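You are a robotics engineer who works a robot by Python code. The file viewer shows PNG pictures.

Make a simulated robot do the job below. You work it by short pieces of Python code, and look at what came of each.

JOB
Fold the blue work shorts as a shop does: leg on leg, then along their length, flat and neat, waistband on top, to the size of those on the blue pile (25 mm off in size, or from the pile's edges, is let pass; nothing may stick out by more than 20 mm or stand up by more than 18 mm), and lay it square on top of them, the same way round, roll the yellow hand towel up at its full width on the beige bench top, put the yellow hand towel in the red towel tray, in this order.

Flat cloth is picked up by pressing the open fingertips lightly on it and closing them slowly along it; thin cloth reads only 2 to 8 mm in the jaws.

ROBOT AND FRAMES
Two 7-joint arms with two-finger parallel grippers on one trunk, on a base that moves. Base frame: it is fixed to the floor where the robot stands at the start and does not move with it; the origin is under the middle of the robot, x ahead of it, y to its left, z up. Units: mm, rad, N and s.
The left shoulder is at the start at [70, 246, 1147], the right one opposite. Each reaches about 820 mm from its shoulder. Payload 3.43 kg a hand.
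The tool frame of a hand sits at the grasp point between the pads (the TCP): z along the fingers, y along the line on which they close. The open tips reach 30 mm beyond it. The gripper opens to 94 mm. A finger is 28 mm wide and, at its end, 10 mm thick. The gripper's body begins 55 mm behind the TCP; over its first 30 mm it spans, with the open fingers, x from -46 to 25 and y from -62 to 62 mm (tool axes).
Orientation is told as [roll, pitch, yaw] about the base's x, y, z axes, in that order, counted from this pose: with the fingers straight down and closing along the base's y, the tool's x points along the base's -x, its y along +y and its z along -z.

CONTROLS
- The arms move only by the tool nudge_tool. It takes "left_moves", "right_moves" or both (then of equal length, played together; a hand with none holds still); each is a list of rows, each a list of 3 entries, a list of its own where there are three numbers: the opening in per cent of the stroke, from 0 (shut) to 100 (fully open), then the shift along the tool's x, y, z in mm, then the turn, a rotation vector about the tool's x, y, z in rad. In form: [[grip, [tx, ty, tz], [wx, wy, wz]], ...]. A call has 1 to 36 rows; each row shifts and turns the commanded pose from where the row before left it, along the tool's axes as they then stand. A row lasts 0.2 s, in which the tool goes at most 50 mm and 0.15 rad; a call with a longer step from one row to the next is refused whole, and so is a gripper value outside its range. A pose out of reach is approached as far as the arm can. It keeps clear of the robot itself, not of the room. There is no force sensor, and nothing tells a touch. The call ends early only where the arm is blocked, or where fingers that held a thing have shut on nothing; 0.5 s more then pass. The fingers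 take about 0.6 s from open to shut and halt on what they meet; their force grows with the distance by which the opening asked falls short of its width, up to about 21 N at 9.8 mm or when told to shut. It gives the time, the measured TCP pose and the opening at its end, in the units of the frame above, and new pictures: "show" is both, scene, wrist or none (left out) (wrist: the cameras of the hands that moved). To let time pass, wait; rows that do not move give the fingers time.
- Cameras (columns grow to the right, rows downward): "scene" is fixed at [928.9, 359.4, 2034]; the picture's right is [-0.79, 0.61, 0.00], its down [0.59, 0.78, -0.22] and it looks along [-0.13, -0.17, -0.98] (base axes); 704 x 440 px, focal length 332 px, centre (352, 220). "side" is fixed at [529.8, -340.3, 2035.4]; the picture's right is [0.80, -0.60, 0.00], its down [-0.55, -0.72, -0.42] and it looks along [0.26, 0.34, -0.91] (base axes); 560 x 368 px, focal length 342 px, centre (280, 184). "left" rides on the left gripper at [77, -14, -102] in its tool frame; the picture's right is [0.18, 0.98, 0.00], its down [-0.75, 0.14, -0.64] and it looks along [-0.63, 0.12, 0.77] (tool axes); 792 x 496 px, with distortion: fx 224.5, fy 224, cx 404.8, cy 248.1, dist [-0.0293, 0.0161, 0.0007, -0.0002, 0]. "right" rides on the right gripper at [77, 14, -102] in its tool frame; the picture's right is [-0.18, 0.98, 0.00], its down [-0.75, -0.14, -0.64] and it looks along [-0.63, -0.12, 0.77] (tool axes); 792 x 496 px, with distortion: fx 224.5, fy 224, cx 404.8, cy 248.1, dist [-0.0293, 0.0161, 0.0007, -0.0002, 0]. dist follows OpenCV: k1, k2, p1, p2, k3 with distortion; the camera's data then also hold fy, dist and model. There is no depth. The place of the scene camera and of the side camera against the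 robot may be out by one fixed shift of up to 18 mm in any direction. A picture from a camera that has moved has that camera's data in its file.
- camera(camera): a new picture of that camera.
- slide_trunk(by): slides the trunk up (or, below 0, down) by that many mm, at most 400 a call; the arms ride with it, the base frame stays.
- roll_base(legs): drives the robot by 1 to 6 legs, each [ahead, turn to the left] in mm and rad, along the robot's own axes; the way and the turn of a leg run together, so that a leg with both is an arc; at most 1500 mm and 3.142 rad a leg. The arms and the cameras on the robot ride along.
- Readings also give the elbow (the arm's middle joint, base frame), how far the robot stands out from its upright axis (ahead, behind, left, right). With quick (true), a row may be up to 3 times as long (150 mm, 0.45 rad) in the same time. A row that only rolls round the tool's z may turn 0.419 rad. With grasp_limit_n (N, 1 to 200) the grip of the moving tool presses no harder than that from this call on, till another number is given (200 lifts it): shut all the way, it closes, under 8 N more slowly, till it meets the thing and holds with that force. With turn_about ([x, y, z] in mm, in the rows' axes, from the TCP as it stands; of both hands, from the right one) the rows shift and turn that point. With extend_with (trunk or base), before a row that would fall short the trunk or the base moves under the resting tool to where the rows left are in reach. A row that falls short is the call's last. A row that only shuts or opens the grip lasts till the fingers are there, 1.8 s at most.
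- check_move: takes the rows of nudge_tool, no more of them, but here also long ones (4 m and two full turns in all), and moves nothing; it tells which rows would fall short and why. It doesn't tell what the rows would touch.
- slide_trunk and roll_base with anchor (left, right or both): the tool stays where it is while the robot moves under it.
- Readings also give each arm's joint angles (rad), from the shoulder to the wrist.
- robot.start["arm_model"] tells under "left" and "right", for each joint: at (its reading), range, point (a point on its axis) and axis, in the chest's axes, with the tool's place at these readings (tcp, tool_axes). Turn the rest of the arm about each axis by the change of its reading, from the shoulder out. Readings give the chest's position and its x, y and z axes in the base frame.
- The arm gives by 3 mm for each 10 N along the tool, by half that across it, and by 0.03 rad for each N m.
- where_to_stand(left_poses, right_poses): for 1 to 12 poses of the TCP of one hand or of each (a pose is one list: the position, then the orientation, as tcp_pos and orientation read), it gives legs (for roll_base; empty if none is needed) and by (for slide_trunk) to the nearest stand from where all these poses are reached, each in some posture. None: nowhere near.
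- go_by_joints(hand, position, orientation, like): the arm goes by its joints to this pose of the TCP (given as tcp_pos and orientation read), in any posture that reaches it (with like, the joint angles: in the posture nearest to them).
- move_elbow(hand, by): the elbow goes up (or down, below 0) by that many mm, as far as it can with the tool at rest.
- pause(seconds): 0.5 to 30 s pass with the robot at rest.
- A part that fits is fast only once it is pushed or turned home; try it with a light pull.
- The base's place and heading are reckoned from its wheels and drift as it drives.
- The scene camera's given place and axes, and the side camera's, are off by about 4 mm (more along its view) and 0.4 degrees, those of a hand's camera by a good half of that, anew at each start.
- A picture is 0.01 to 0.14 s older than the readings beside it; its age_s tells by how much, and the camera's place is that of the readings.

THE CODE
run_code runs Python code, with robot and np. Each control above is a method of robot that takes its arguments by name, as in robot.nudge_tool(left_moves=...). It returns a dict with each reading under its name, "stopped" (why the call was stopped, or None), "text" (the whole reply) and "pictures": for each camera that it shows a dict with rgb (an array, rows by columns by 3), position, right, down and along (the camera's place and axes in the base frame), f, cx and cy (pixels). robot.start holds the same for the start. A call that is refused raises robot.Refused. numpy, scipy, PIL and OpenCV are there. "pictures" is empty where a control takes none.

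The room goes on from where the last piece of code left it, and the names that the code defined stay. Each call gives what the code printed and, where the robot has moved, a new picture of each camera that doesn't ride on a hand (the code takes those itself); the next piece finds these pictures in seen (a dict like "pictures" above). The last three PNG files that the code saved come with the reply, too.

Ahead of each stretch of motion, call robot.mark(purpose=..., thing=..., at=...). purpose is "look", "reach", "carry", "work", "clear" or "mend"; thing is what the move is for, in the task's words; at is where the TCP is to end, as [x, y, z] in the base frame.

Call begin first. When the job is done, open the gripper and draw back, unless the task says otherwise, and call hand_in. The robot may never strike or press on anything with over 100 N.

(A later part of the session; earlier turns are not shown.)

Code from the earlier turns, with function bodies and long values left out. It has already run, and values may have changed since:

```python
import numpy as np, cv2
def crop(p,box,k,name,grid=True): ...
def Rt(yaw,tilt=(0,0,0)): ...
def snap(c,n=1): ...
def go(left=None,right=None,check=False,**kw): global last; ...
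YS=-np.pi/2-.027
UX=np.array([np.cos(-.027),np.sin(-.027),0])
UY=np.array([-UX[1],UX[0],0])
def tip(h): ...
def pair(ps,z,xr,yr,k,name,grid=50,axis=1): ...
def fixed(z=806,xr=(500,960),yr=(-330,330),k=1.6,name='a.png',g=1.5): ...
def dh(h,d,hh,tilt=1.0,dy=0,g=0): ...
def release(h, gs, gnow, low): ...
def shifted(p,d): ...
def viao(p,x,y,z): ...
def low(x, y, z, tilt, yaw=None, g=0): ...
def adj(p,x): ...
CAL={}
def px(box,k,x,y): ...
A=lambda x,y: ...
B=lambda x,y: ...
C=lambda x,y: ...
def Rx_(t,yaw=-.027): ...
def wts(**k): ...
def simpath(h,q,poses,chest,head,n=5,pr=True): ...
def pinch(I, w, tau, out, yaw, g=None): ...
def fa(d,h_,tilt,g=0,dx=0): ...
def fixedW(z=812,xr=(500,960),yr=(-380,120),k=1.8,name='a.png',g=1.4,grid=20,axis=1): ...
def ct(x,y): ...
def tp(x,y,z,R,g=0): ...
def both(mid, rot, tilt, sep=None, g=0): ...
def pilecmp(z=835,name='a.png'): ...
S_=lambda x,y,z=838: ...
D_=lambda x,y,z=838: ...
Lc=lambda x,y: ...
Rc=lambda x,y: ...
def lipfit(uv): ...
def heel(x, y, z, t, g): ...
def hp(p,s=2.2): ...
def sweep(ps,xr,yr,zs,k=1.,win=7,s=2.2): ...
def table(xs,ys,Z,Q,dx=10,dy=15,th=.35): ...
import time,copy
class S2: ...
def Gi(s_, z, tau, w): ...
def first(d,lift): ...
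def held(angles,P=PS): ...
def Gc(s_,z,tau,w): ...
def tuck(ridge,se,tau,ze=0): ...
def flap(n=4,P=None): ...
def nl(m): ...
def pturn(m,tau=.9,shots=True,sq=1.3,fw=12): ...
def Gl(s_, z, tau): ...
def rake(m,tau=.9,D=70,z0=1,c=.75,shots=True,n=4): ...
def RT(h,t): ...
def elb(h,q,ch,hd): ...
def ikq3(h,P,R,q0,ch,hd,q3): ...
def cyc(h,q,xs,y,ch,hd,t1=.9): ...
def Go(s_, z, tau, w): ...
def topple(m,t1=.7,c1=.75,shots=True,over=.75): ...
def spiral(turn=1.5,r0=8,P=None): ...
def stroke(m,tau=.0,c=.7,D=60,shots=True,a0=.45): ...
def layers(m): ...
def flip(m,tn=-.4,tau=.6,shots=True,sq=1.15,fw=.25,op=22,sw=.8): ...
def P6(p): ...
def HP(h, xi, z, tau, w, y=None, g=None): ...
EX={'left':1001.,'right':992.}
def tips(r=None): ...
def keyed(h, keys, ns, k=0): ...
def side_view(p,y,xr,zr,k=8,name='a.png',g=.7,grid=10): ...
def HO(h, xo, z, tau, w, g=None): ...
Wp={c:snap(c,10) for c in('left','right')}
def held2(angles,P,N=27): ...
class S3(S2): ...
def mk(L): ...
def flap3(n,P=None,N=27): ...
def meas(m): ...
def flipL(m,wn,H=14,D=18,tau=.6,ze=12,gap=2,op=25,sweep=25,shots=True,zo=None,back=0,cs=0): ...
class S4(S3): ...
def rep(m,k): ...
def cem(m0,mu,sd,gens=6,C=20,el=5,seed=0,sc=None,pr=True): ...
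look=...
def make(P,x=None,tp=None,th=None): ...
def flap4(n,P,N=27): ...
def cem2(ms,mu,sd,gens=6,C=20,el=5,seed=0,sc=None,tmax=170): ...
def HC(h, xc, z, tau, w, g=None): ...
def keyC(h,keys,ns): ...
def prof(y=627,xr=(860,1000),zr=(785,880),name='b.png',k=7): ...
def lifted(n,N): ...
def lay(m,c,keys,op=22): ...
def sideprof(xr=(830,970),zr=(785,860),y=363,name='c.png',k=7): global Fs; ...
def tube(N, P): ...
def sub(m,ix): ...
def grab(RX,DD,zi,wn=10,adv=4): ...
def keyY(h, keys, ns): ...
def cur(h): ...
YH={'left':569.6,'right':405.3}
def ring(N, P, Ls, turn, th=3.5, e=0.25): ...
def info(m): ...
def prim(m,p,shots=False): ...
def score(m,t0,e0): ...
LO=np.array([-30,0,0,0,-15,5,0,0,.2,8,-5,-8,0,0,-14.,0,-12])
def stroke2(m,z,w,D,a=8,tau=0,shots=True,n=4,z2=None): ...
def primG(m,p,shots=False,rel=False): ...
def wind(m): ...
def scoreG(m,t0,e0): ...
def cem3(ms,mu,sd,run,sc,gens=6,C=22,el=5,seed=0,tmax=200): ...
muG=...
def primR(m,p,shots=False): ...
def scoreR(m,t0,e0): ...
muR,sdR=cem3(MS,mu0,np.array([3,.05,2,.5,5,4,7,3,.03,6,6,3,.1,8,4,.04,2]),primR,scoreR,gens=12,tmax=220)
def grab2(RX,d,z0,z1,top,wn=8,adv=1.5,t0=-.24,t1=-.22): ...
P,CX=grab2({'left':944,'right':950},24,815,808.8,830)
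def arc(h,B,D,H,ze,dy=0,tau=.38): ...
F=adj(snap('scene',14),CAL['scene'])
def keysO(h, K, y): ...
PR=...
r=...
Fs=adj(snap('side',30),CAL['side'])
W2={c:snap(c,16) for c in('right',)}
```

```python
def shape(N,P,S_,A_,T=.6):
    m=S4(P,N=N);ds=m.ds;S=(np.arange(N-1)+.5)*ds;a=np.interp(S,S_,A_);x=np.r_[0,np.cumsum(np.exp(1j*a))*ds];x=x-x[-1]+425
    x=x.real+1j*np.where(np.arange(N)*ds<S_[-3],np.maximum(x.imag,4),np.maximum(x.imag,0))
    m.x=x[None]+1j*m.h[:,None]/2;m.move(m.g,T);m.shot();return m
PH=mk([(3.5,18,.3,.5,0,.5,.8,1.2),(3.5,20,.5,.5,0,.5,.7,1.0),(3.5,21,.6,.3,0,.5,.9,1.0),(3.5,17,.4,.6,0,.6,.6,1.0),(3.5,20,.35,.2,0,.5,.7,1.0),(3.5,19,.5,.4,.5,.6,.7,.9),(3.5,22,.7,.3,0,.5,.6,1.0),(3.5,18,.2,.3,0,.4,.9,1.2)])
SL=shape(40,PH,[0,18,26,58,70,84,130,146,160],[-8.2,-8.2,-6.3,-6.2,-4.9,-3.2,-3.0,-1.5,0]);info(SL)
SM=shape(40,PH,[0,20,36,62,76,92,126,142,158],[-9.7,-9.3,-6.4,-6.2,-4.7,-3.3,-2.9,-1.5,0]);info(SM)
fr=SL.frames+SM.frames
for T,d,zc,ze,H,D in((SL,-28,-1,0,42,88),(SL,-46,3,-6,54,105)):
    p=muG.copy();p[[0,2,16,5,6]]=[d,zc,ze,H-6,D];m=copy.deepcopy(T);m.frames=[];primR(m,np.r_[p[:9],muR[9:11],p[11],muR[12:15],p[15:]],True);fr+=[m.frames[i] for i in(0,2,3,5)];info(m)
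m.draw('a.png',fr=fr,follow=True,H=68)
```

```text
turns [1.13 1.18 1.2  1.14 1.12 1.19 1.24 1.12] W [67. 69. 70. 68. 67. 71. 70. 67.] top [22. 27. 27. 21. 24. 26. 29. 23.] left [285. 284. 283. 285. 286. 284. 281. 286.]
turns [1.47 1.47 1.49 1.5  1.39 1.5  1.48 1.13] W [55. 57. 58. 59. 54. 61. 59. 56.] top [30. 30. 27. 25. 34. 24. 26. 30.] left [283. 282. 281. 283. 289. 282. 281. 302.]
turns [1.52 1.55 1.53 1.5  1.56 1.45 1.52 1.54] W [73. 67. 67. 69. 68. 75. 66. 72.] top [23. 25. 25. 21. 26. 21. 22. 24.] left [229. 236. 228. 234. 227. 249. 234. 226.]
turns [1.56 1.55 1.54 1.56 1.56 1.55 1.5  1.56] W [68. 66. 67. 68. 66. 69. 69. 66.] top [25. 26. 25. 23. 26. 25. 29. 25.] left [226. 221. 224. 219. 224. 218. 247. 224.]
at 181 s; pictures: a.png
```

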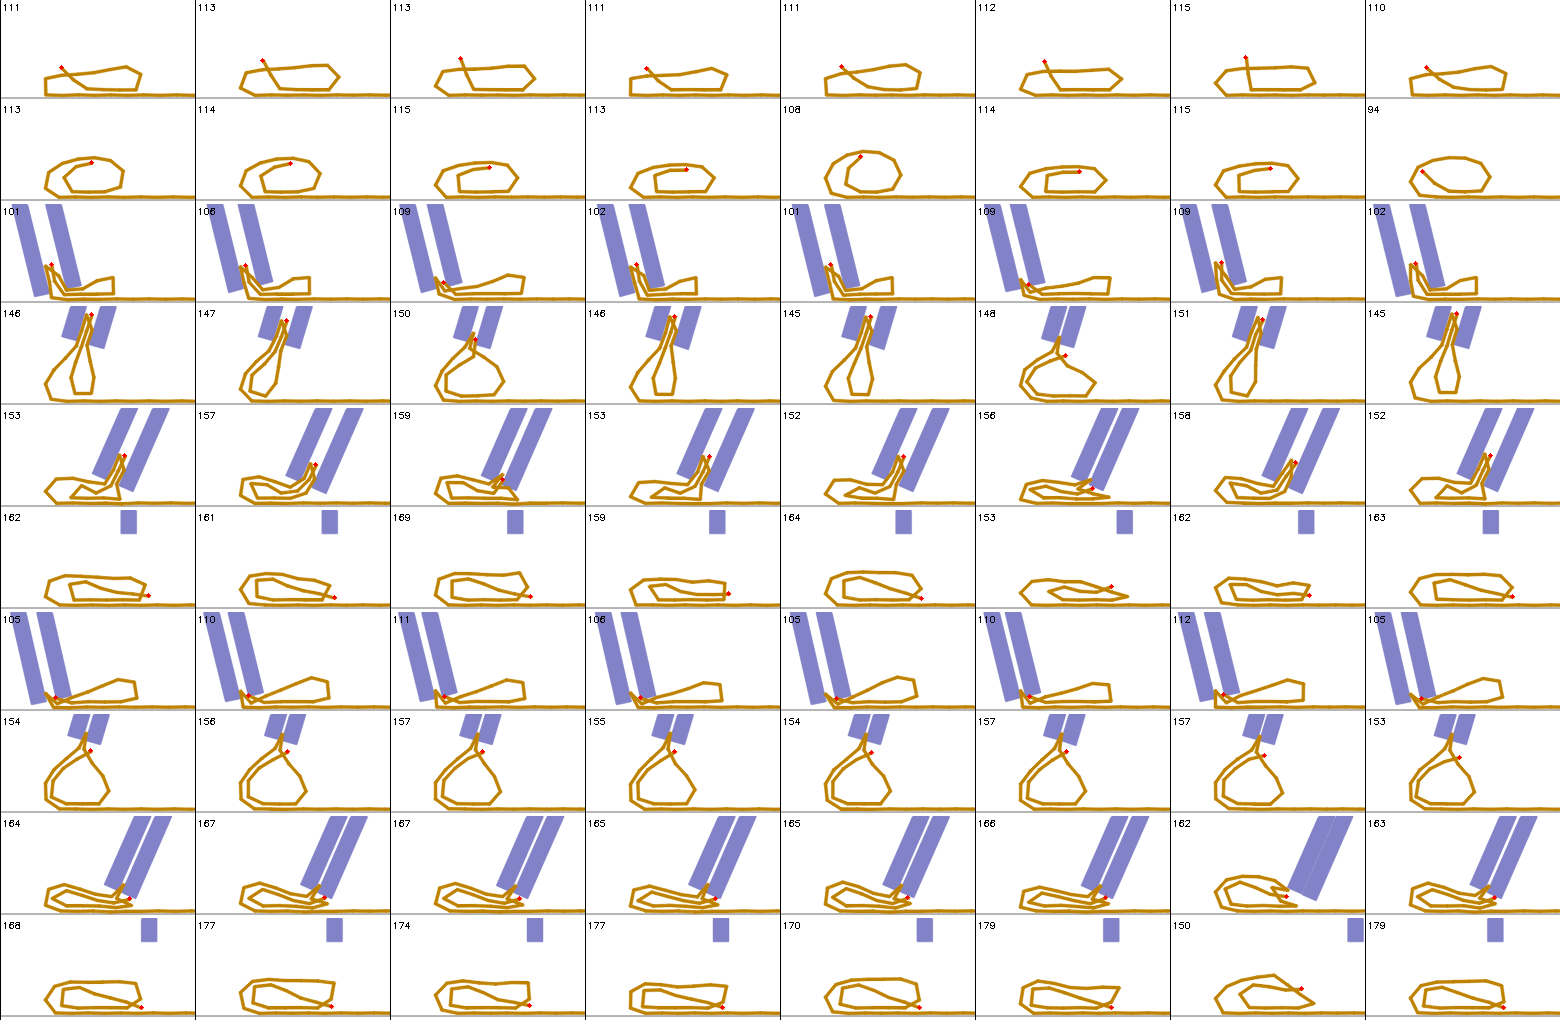

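```python
def frompts(N,P,pts,T=.6):
    from scipy.interpolate import splprep,splev
    p=np.array(pts,float);tck,_=splprep(p.T,s=0,k=2);q=np.array(splev(np.linspace(0,1,600),tck));z=q[0]+1j*np.maximum(q[1],1.75)
    z=np.r_[z,z[-1]+np.arange(1,4000)*.1];m=S4(P,N=N);x=[z[0]];i=0
    while len(x)<N:
        i+=1
        if abs(z[i]-x[-1])>=m.ds:x.append(x[-1]+(z[i]-x[-1])/abs(z[i]-x[-1])*m.ds)
    x=np.array(x);x=x-x[-1].real+425;m.x=np.tile(x,(m.B,1));t=np.diff(m.x,axis=1);th=np.angle(t[:,1:]/t[:,:-1]);m.tp=th*.6;m.move(m.g,T);m.shot();return m
# s runs toward the robot (s = 945 - x)
pR=[(33,24),(29,15),(29,8),(38,5.5),(52,6),(66,12),(69,21),(58,28),(35,29),(14,25),(3,14),(7,4),(20,1.75),(35,1.75)]
pL=[(44,19),(33,21),(22,17),(20,9),(30,5.5),(45,6),(56,13),(55,24),(42,31),(25,30),(13,22),(11,10),(18,3),(30,1.75),(42,1.75)]
SLs=[frompts(N,PH,pR) for N in(30,36,41)];SMs=[frompts(N,PH,pL) for N in(30,36,41)]
for m in SLs+SMs:info(m)
m.draw('a.png',fr=[m.frames[0] for m in SLs+SMs],follow=True)
```

```text
turns [1.   1.01 1.   1.   1.   1.   1.01 1.  ] W [72. 72. 73. 74. 72. 76. 74. 69.] top [21. 22. 20. 17. 24. 15. 20. 21.] left [285. 286. 287. 288. 287. 289. 288. 282.]
turns [1.01 1.01 1.01 1.01 1.01 1.01 1.01 1.01] W [73. 72. 73. 74. 71. 75. 73. 72.] top [23. 24. 23. 21. 25. 18. 23. 24.] left [289. 288. 288. 289. 288. 289. 288. 289.]
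turns [1.   1.01 1.   1.   1.   1.   1.01 1.  ] W [71. 70. 71. 73. 70. 74. 72. 71.] top [24. 26. 24. 21. 26. 21. 24. 24.] left [287. 286. 286. 287. 286. 288. 286. 287.]
turns [1.46 1.46 1.47 1.49 1.21 1.53 1.48 1.02] W [47. 51. 53. 52. 47. 59. 54. 56.] top [29. 29. 27. 24. 32. 17. 26. 22.] left [295. 293. 293. 295. 307. 294. 293. 320.]
turns [1.01 1.03 1.45 1.39 1.01 1.47 1.46 1.  ] W [49. 50. 50. 51. 48. 53. 51. 52.] top [27. 32. 31. 30. 30. 26. 30. 28.] left [317. 316. 292. 297. 317. 292. 291. 322.]
turns [1.04 1.32 1.45 1.47 1.   1.49 1.46 1.  ] W [50. 46. 50. 51. 52. 54. 51. 52.] top [30. 36. 31. 28. 30. 27. 30. 29.] left [311. 296. 287. 289. 317. 287. 287. 318.]
at 181 s; pictures: a.png
```

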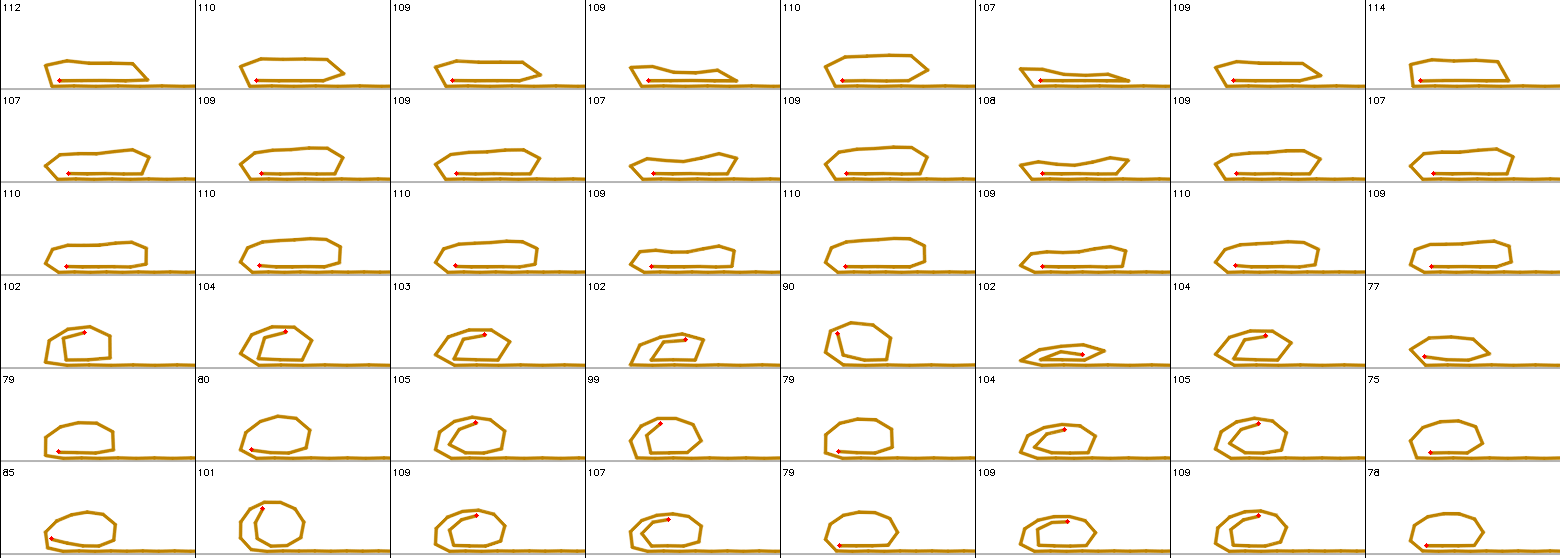

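```python
pR2=[(44,22),(34,20),(28,13),(31,6.5),(42,5.5),(55,7),(65,14),(64,23),(52,28),(33,28),(15,24),(5,14),(9,4),(21,1.75),(35,1.75)]
SR=[frompts(N,PH,pR2,T=.03) for N in(31,37)];SMq=[frompts(N,PH,pL,T=.03) for N in(30,36,41)]
for m in SR+SMq:info(m)
def scoreG(m,t0,e0):
    r,f,top,k=meas(m);W=f-r;L=425-(m.x[:,-1].real-r)
    return np.nan_to_num(np.minimum(m.turns()-t0,.55)+np.minimum(wind(m)-m.w0,.7)*1.5-.025*(W-50)-.012*m.push+.05*np.minimum(m.th,0).sum(1),nan=-3)
LO[0]=-50;LO[2]=-6
MS=[sub(SMq[0],(1,2,3,6)),sub(SMq[1],(0,4,5)),sub(SMq[2],(1,3,7))]
mu5,sd5=cem3(MS,np.array([-20,.9,2,0,18,34,80,5,.4,26,7,11,.05,15,5,.24,-3]),np.array([7,.2,3,1,6,6,9,4,.03,0,0,5,0,0,0,.05,3]),primG,scoreG,gens=9,tmax=120)
MS=[sub(SR[0],(0,1,2,3,6)),sub(SR[1],(1,3,4,5,7))]
mu5r,sd5r=cem3(MS,np.array([-22,.9,0,0,18,34,78,5,.4,26,7,11,.05,15,5,.24,-3]),np.array([9,.2,3,1,6,6,9,4,.03,0,0,5,0,0,0,.05,3]),primG,scoreG,gens=9,tmax=120)
fr=[]
for T,p in((SMq[1],mu5),(SR[1],mu5r)):
    m=copy.deepcopy(T);primG(m,p,True);fr+=m.frames;info(m);print(wind(m))
m.draw('a.png',fr=fr,follow=True,H=66)
```

```text
turns [1.4  1.4  1.41 1.41 1.4  1.41 1.41 1.4 ] W [62. 62. 62. 62. 62. 63. 62. 62.] top [31. 31. 31. 30. 32. 30. 30. 31.] left [289. 289. 289. 289. 289. 289. 289. 289.]
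turns [1.41 1.4  1.41 1.41 1.4  1.4  1.41 1.4 ] W [61. 61. 61. 61. 61. 61. 61. 61.] top [31. 31. 31. 30. 32. 30. 30. 31.] left [284. 284. 284. 284. 284. 284. 284. 284.]
turns [1.51 1.5  1.5  1.53 1.5  1.5  1.5  1.51] W [50. 50. 50. 51. 50. 51. 51. 50.] top [31. 32. 31. 31. 32. 31. 31. 32.] left [290. 290. 290. 290. 290. 290. 290. 290.]
turns [1.52 1.51 1.5  1.53 1.5  1.51 1.5  1.52] W [50. 50. 50. 50. 50. 50. 50. 50.] top [32. 32. 32. 31. 32. 31. 32. 32.] left [290. 290. 290. 290. 290. 290. 290. 290.]
turns [1.51 1.5  1.5  1.51 1.5  1.5  1.5  1.5 ] W [50. 50. 50. 50. 50. 50. 50. 50.] top [31. 32. 32. 31. 32. 31. 32. 32.] left [285. 285. 285. 285. 285. 285. 285. 285.]
0 0.91 [1.21 1.19 1.08 1.01 0.91]
1 1.23 [1.3  1.29 1.27 1.23 1.22]
2 1.27 [1.27 1.25 1.2  1.17 1.06]
3 1.3 [1.32 1.3  1.19 1.11 1.1 ]
4 1.34 [1.49 1.36 1.34 1.29 1.15]
5 1.38 [1.38 1.34 1.29 1.25 1.25]
6 1.3 [1.42 1.42 1.38 1.37 1.36]
7 1.32 [1.42 1.36 1.34 1.34 1.33]
{'d': -28.94, 'sh': 0.95, 'zc': 2.18, 'wq': 0.63, 'x1': 5.51, 'z1': 24.71, 'x2': 73.0, 'z2': 20.04, 'tau': 0.36, 'op': 26.0, 'xr': 7.0, 'zr': 11.22, 'tr': 0.05, 'xs': 15.0, 'zs': 5.0, 'tn': 0.24, 'ze': -7.7}
0 -0.69 [ 0.58 -0.53 -0.54 -0.55 -0.56]
1 0.13 [0.38 0.19 0.18 0.17 0.13]
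2 0.29 [0.52 0.46 0.32 0.29 0.24]
3 0.61 [0.61 0.5  0.46 0.44 0.39]
4 0.51 [0.63 0.53 0.51 0.5  0.46]
5 0.71 [0.71 0.58 0.48 0.47 0.38]
6 0.41 [0.62 0.61 0.56 0.54 0.54]
7 0.54 [0.82 0.6  0.55 0.55 0.54]
8 0.69 [0.73 0.73 0.73 0.69 0.63]
{'d': -47.12, 'sh': 0.48, 'zc': -3.46, 'wq': 0.41, 'x1': 22.04, 'z1': 27.41, 'x2': 99.36, 'z2': 24.93, 'tau': 0.33, 'op': 26.0, 'xr': 7.0, 'zr': 12.83, 'tr': 0.05, 'xs': 15.0, 'zs': 5.0, 'tn': 0.23, 'ze': -9.83}
turns [2.01 2.01 2.01 2.   2.01 2.02 2.01 2.01] W [43. 43. 43. 44. 43. 45. 43. 42.] top [38. 38. 37. 38. 38. 37. 37. 38.] left [251. 251. 250. 251. 250. 252. 250. 250.]
[2.09 2.09 2.09 2.09 2.09 2.16 2.11 2.11]
turns [1.83 1.82 1.83 1.79 1.77 1.73 1.81 1.75] W [51. 51. 52. 52. 50. 53. 53. 49.] top [42. 42. 42. 42. 42. 42. 42. 42.] left [231. 231. 230. 230. 230. 230. 230. 231.]
[1.92 1.9  1.95 1.89 1.87 1.87 1.94 1.86]
at 181 s; pictures: a.png
```

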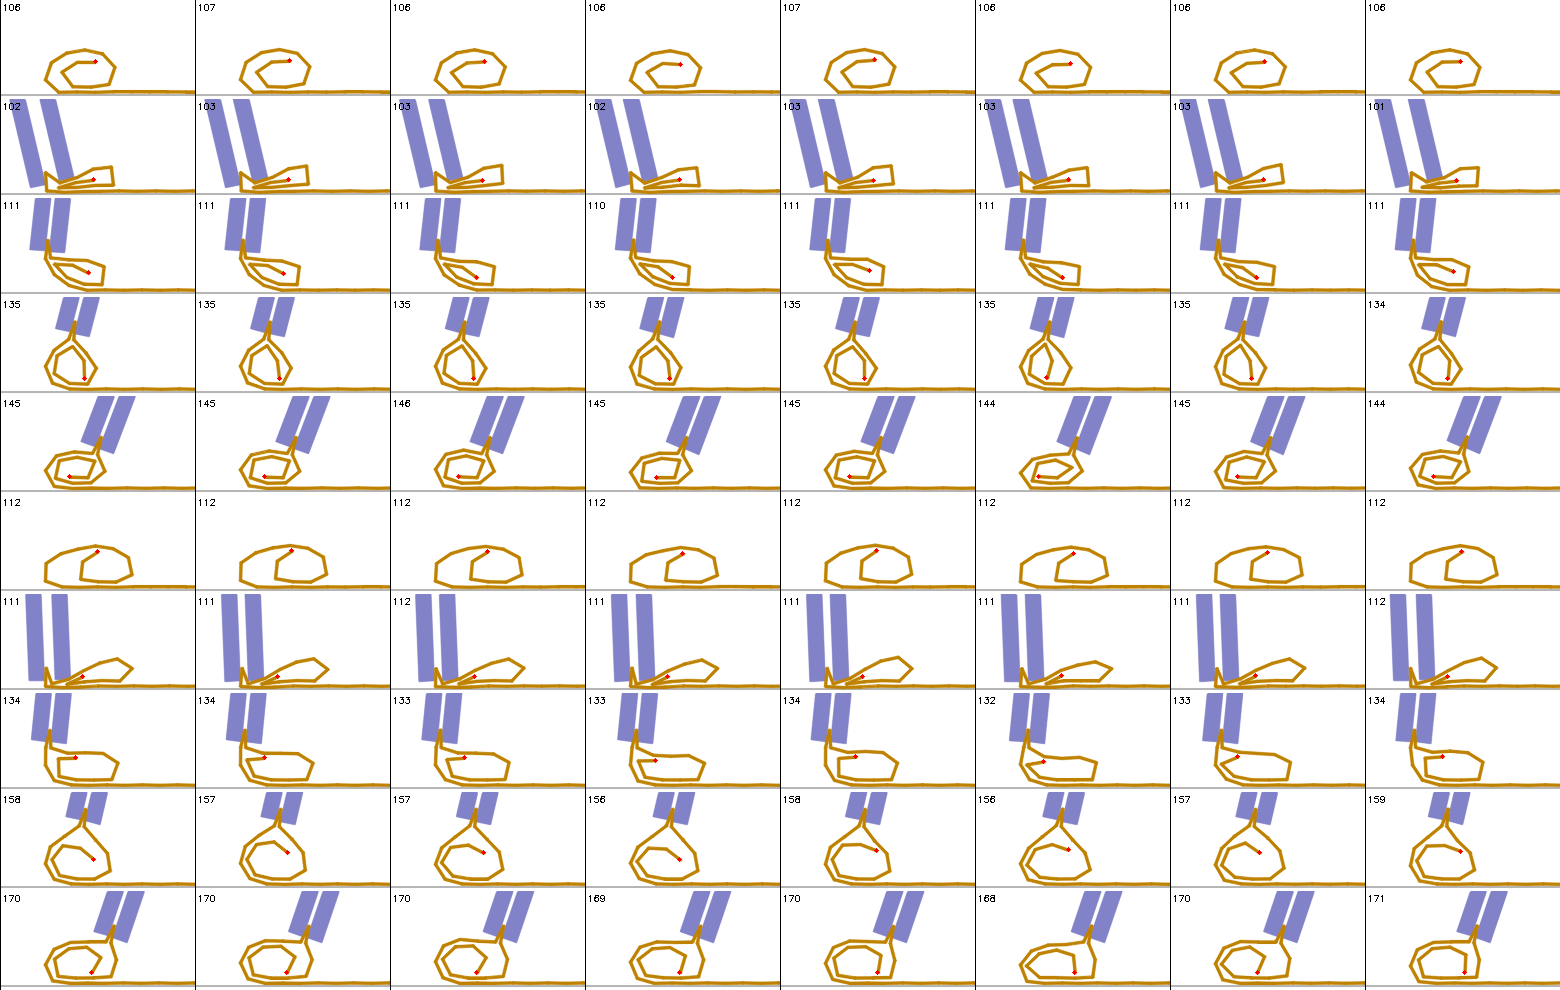

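```python
YH['right']=391.
P,C_=grab2({'right':940},21,814.5,808,832,adv=4,t0=-.22,t1=-.2);CX['right']=C_['right']
PL=keysO('left',[(889,819.5,.28,12),(885,820.5,.16,21),(880,822,.05,29),(877,826,0,34),(880,838,-.04,36),(897,848,-.1,37),(918,850,-.16,37)],571.)
r=go(None,P['right'],check=True)
if 'every row' in r['text']:
    robot.mark(purpose="work",thing="yellow hand towel",at=[944,392,837])
    r=go(None,P['right'])
    if 3.5<r['right_width']<14 and not r['stopped']:
        robot.mark(purpose="work",thing="yellow hand towel",at=[905,571,882])
        r=go(PL,None)
    tips();look(box=(280,60,520,290),k=3.4);prof(y=615,xr=(850,980),zr=(785,860))
    pair([Wp['left'],Wp['right']],815,(820,1000),(330,650),2.5,'c.png',grid=20)
```

```text
right_moves 9 max step 17.0 0.044
every row is in reach
t 183.8 stopped None base [507.0, 232.7, 0.37]
  left [878.3, 571.3, 845.9] [0.377, 0.002, -1.601] w 4.8 q [2.046, -0.297, -0.066, 1.93, -0.826, 0.426, -1.077] meas-cmd [-1.08 -0.13  1.04]
  right [942.5, 392.3, 839.3] [-0.185, -0.003, -1.595] w 0.0 q [1.018, 0.258, 1.682, 1.304, 0.724, 1.714, -0.67] meas-cmd [-0.87 -0.01  2.58]
   left near tip [887.1 571.1 817.1] far tip [891.6 571.  818.9] w 4.8 elbow [755.0, 502.0, 1346.0]
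   right near tip [937.  392.3 809.8] far tip [937.  392.3 809.8] w 0.0 elbow [906.0, 72.0, 1097.0]
at 184 s; pictures: scene, side, a.png, b.png, c.png
```

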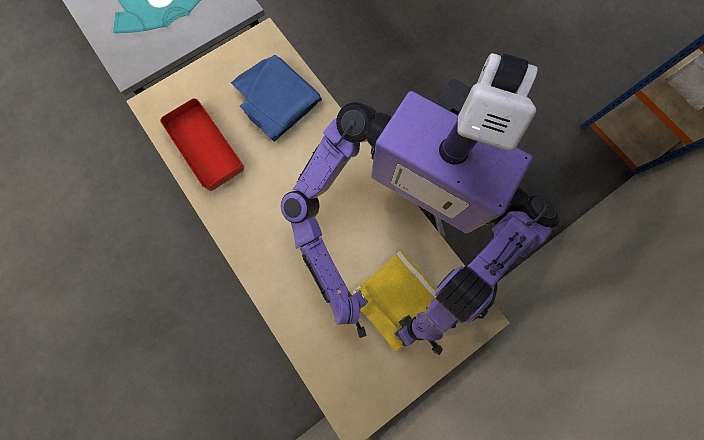

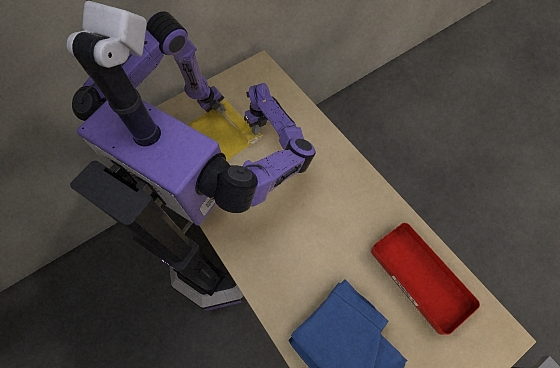

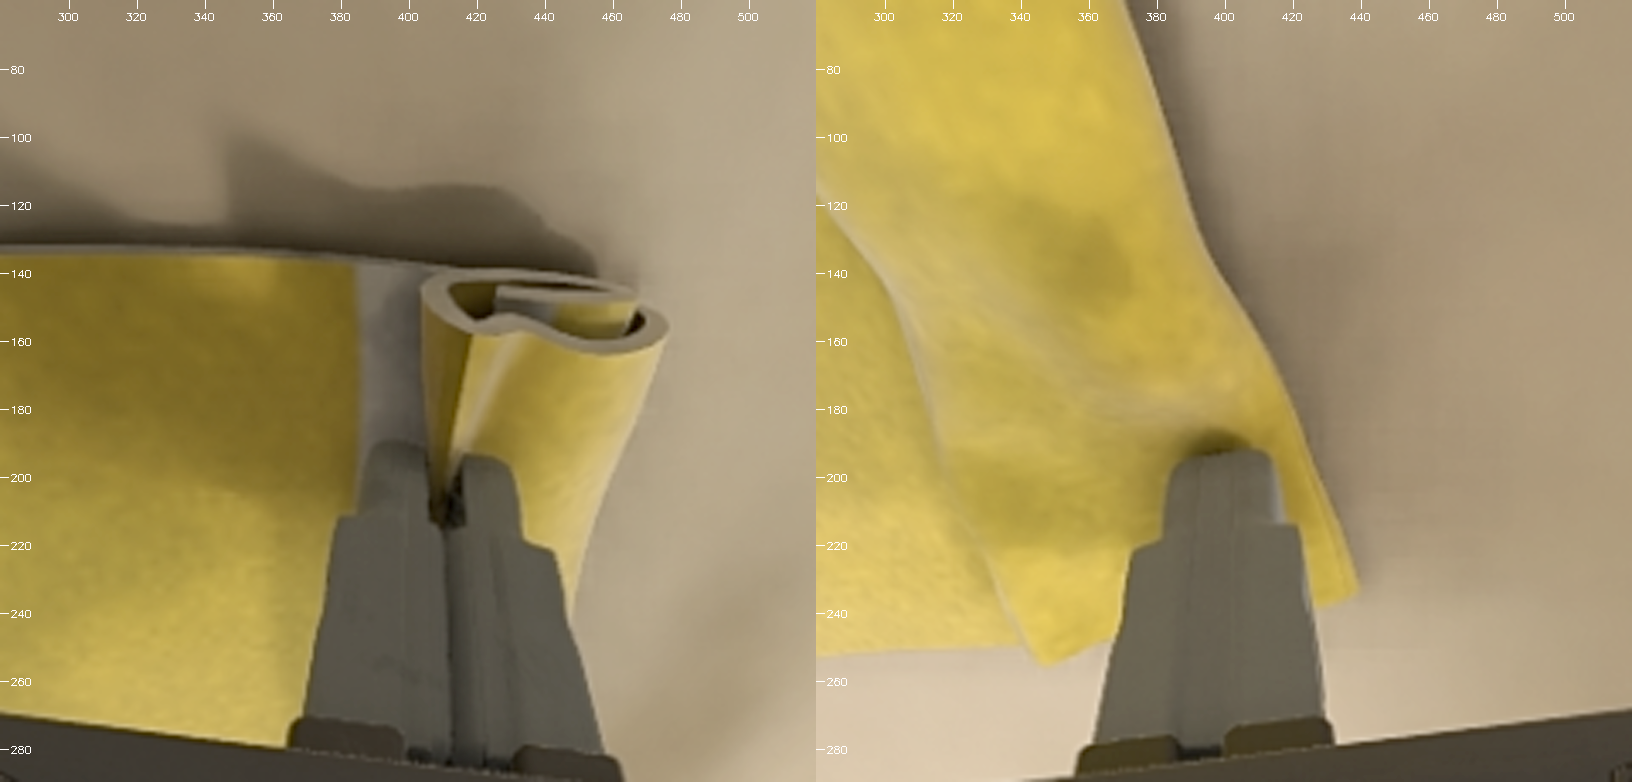

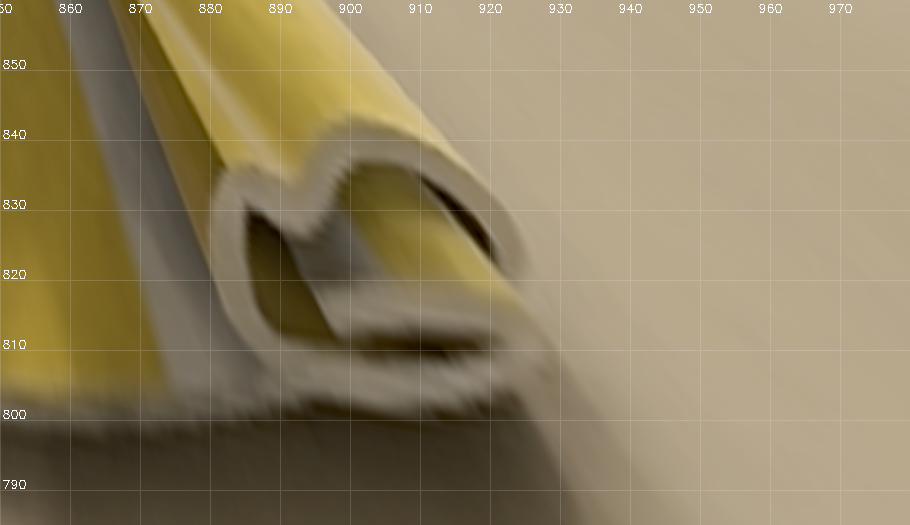

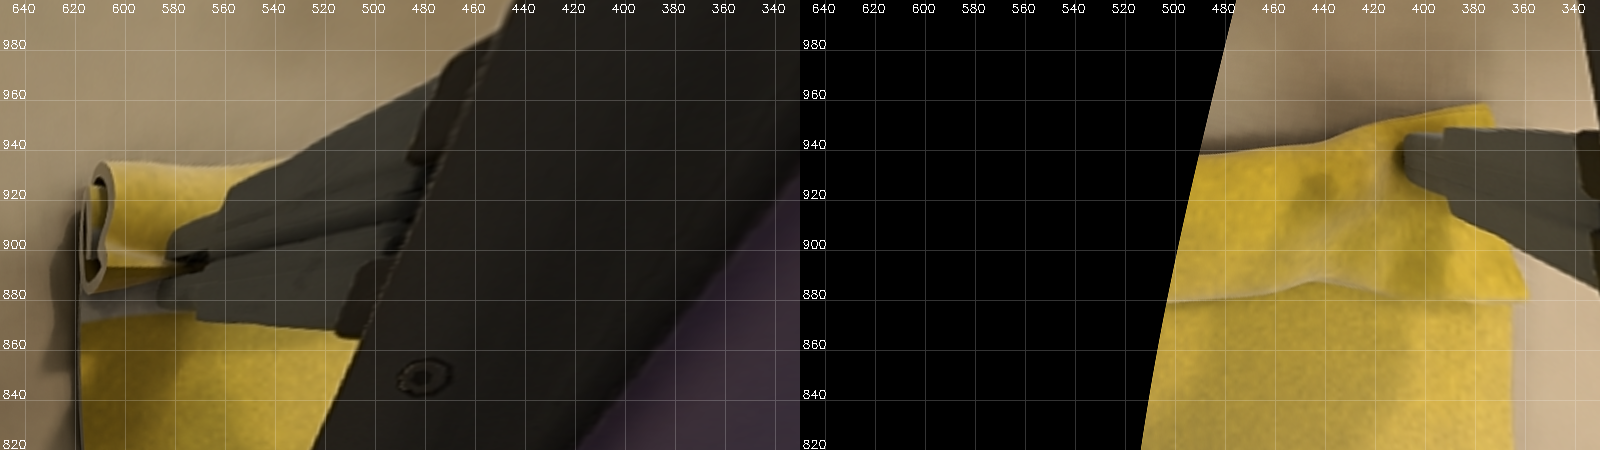

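```python
import inspect
print(tips())
```

```text
   left near tip [887.1 571.1 817.1] far tip [891.6 571.  818.9] w 4.8 elbow [755.0, 502.0, 1346.0]
   right near tip [937.  392.3 809.8] far tip [937.  392.3 809.8] w 0.0 elbow [906.0, 72.0, 1097.0]
None
at 184 s; pictures: none, as the robot has not moved
```

```python
look()
prof()
sideprof()
```

```text
at 184 s; pictures: a.png, b.png, c.png
```

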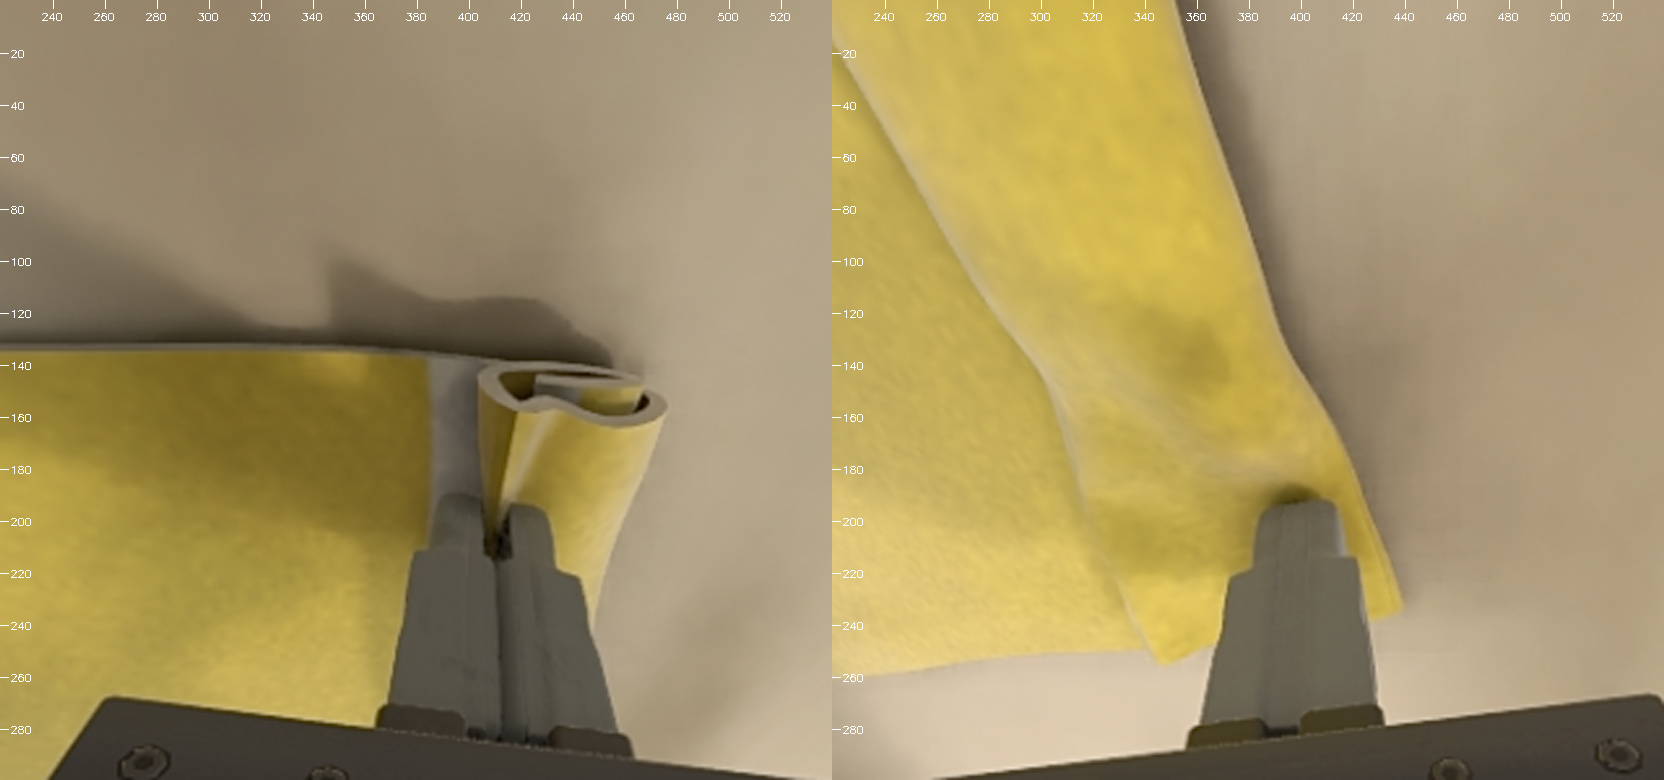

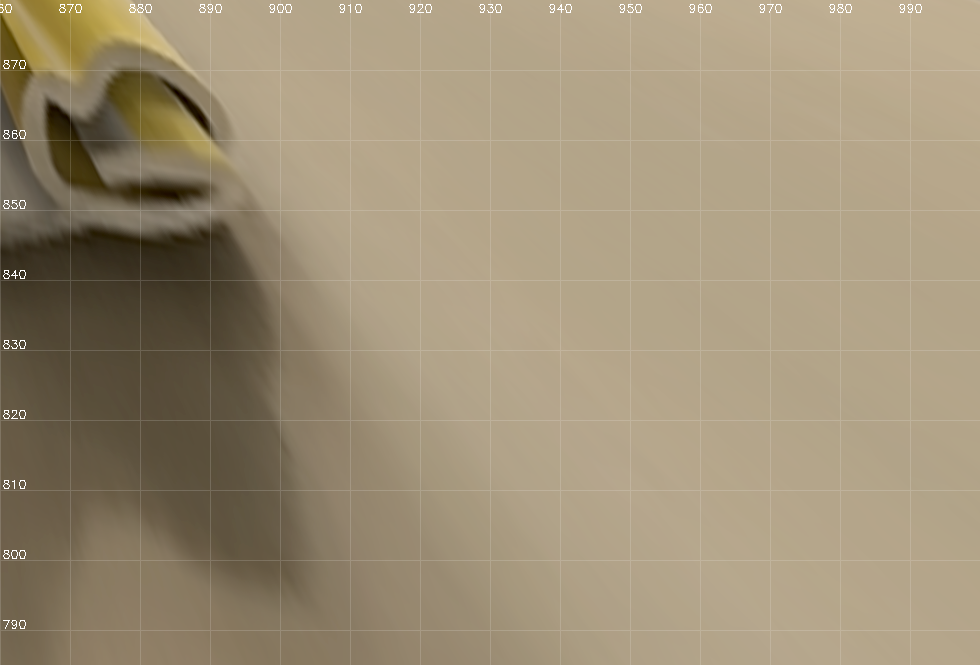

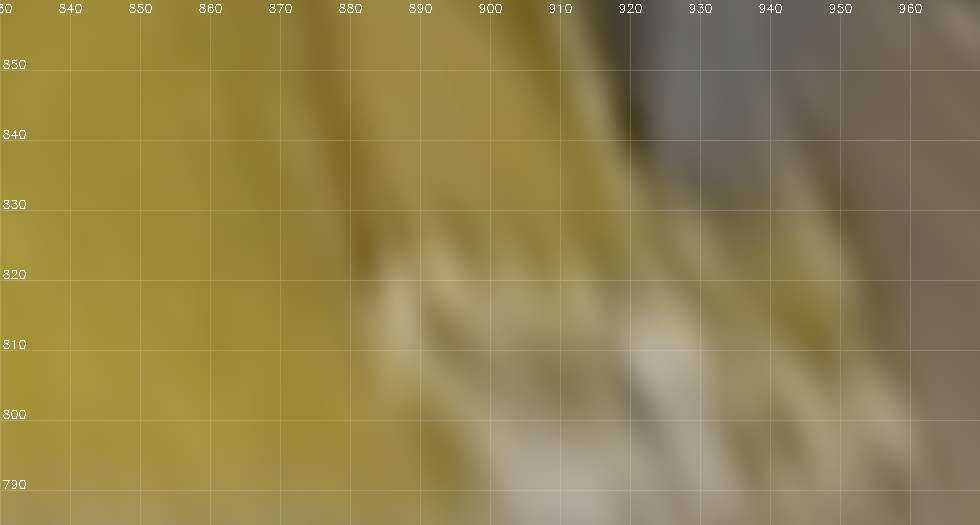

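```python
YH['right']=402.
print(EX,UX,cur('right'))
yR=402.
robot.mark(purpose="mend",thing="yellow hand towel",at=[945,402,866])
PR=[HC('right',937,820,-.185,0,g=6),HP('right',931,834,-.19,20,y=398),HP('right',925,840,-.19,44,y=yR)]
PR[0]=tp(937,394,822,Rt(YS,.185*UY),4)
r=go(None,PR,check=True)
r=go(None,PR);tips()
look();sideprof()
pair([Wp['right']],812,(850,990),(340,520),5,'b.png',grid=10)
```

```text
{'left': 1001.0, 'right': 992.0} [ 1.   -0.03  0.  ] (np.float64(938.0), np.float64(392.45835439734265), np.float64(807.2053226768197), -0.18000000000000002, 0)
right_moves 3 max step 14.9 0.005
every row is in reach
t 185.0 stopped None base [507.0, 232.7, 0.37]
  left [878.6, 571.4, 845.8] [0.377, 0.002, -1.601] w 4.8 q [2.046, -0.295, -0.066, 1.932, -0.826, 0.424, -1.075] meas-cmd [-0.78 -0.03  0.94]
  right [952.3, 401.0, 865.6] [-0.192, 0.002, -1.595] w 43.9 q [1.072, 0.248, 1.691, 1.295, 0.756, 1.756, -0.695] meas-cmd [ 0.04 -0.26  0.29]
   left near tip [887.4 571.2 817. ] far tip [891.9 571.1 818.8] w 4.8 elbow [755.0, 502.0, 1346.0]
   right near tip [925.  401.7 840.3] far tip [968.1 400.7 832. ] w 43.9 elbow [912.0, 78.0, 1111.0]
at 185 s; pictures: scene, side, a.png, c.png, b.png
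```

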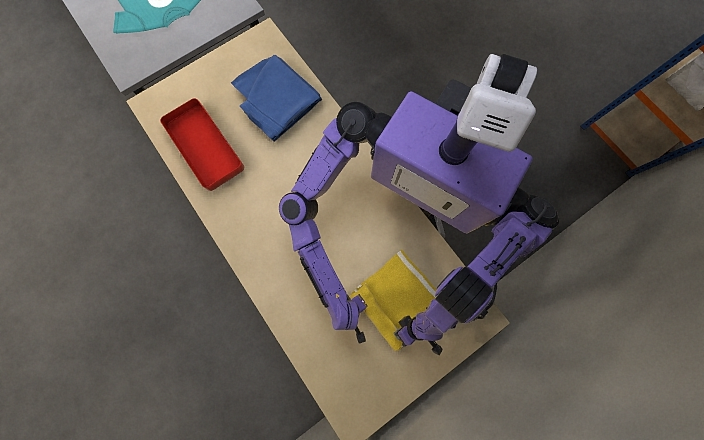

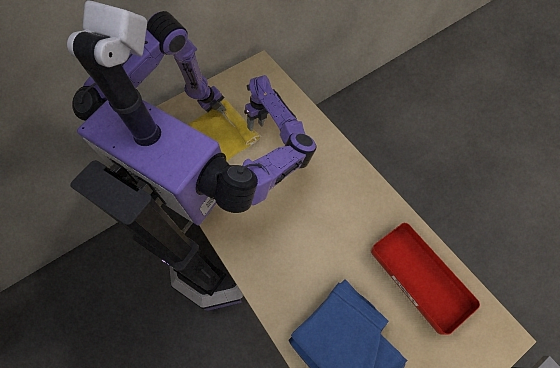

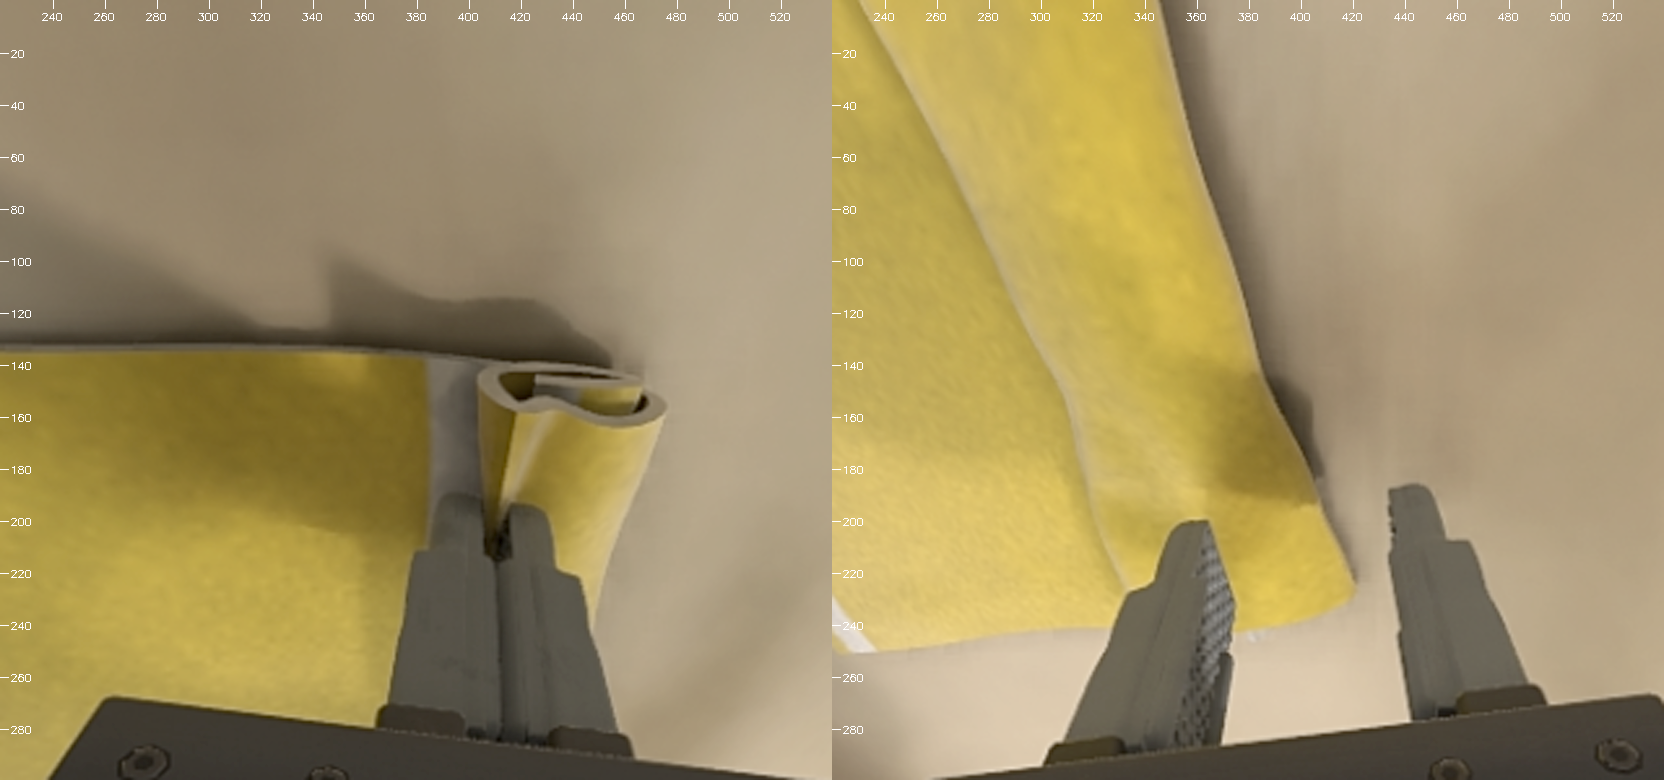

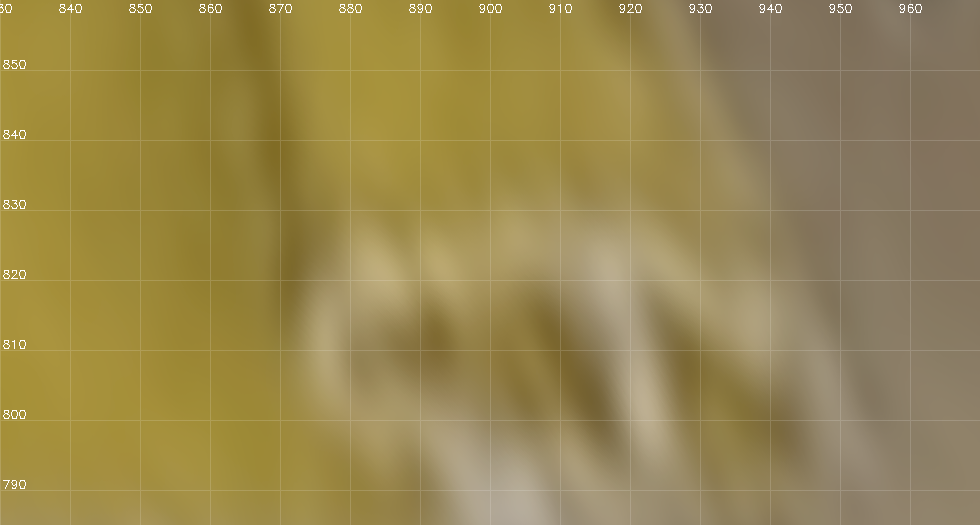

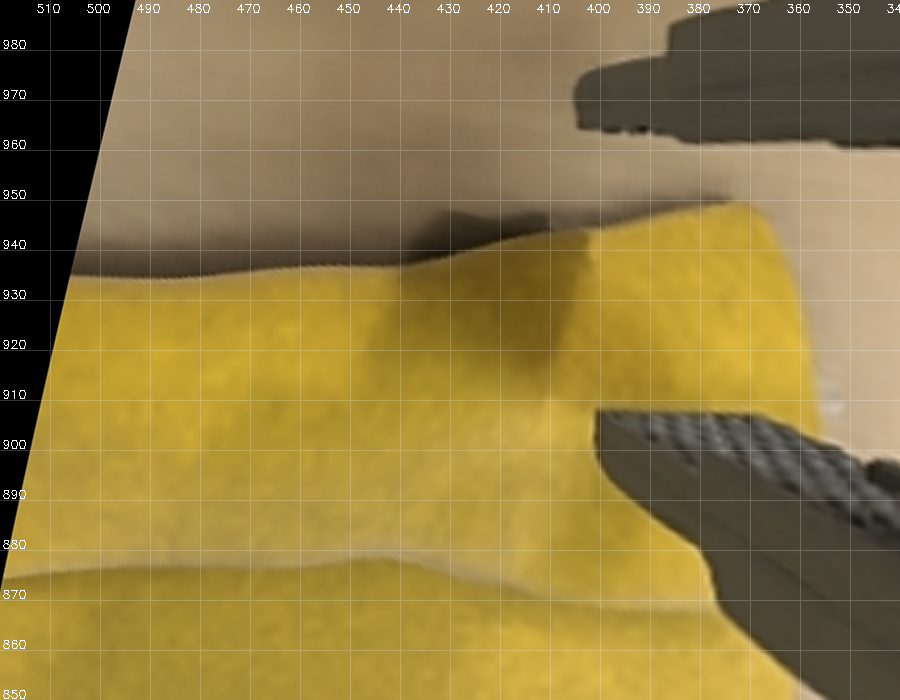

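```python
robot.mark(purpose="mend",thing="yellow hand towel",at=[945,402,838])
PR=[HP('right',917,827,-.2,47,y=yR),HP('right',915,817,-.21,47,y=yR),HP('right',915,813.5,-.21,47,y=yR)]
r=go(None,PR);tips()
look();sideprof()
pair([Wp['right']],810,(850,990),(340,520),5,'b.png',grid=10)
```

```text
t 186.2 stopped None base [507.0, 232.7, 0.37]
  left [878.6, 571.4, 845.7] [0.377, 0.002, -1.601] w 4.8 q [2.046, -0.295, -0.066, 1.932, -0.826, 0.424, -1.075] meas-cmd [-0.78 -0.03  0.84]
  right [943.7, 400.6, 838.5] [-0.211, -0.002, -1.595] w 46.8 q [1.026, 0.225, 1.681, 1.246, 0.759, 1.709, -0.695] meas-cmd [-0.53 -0.61  0.56]
   left near tip [887.4 571.2 816.9] far tip [891.9 571.1 818.7] w 4.8 elbow [755.0, 502.0, 1346.0]
   right near tip [914.5 401.3 814.1] far tip [960.3 400.1 804.3] w 46.8 elbow [905.0, 82.0, 1099.0]
at 186 s; pictures: scene, side, a.png, c.png, b.png
```

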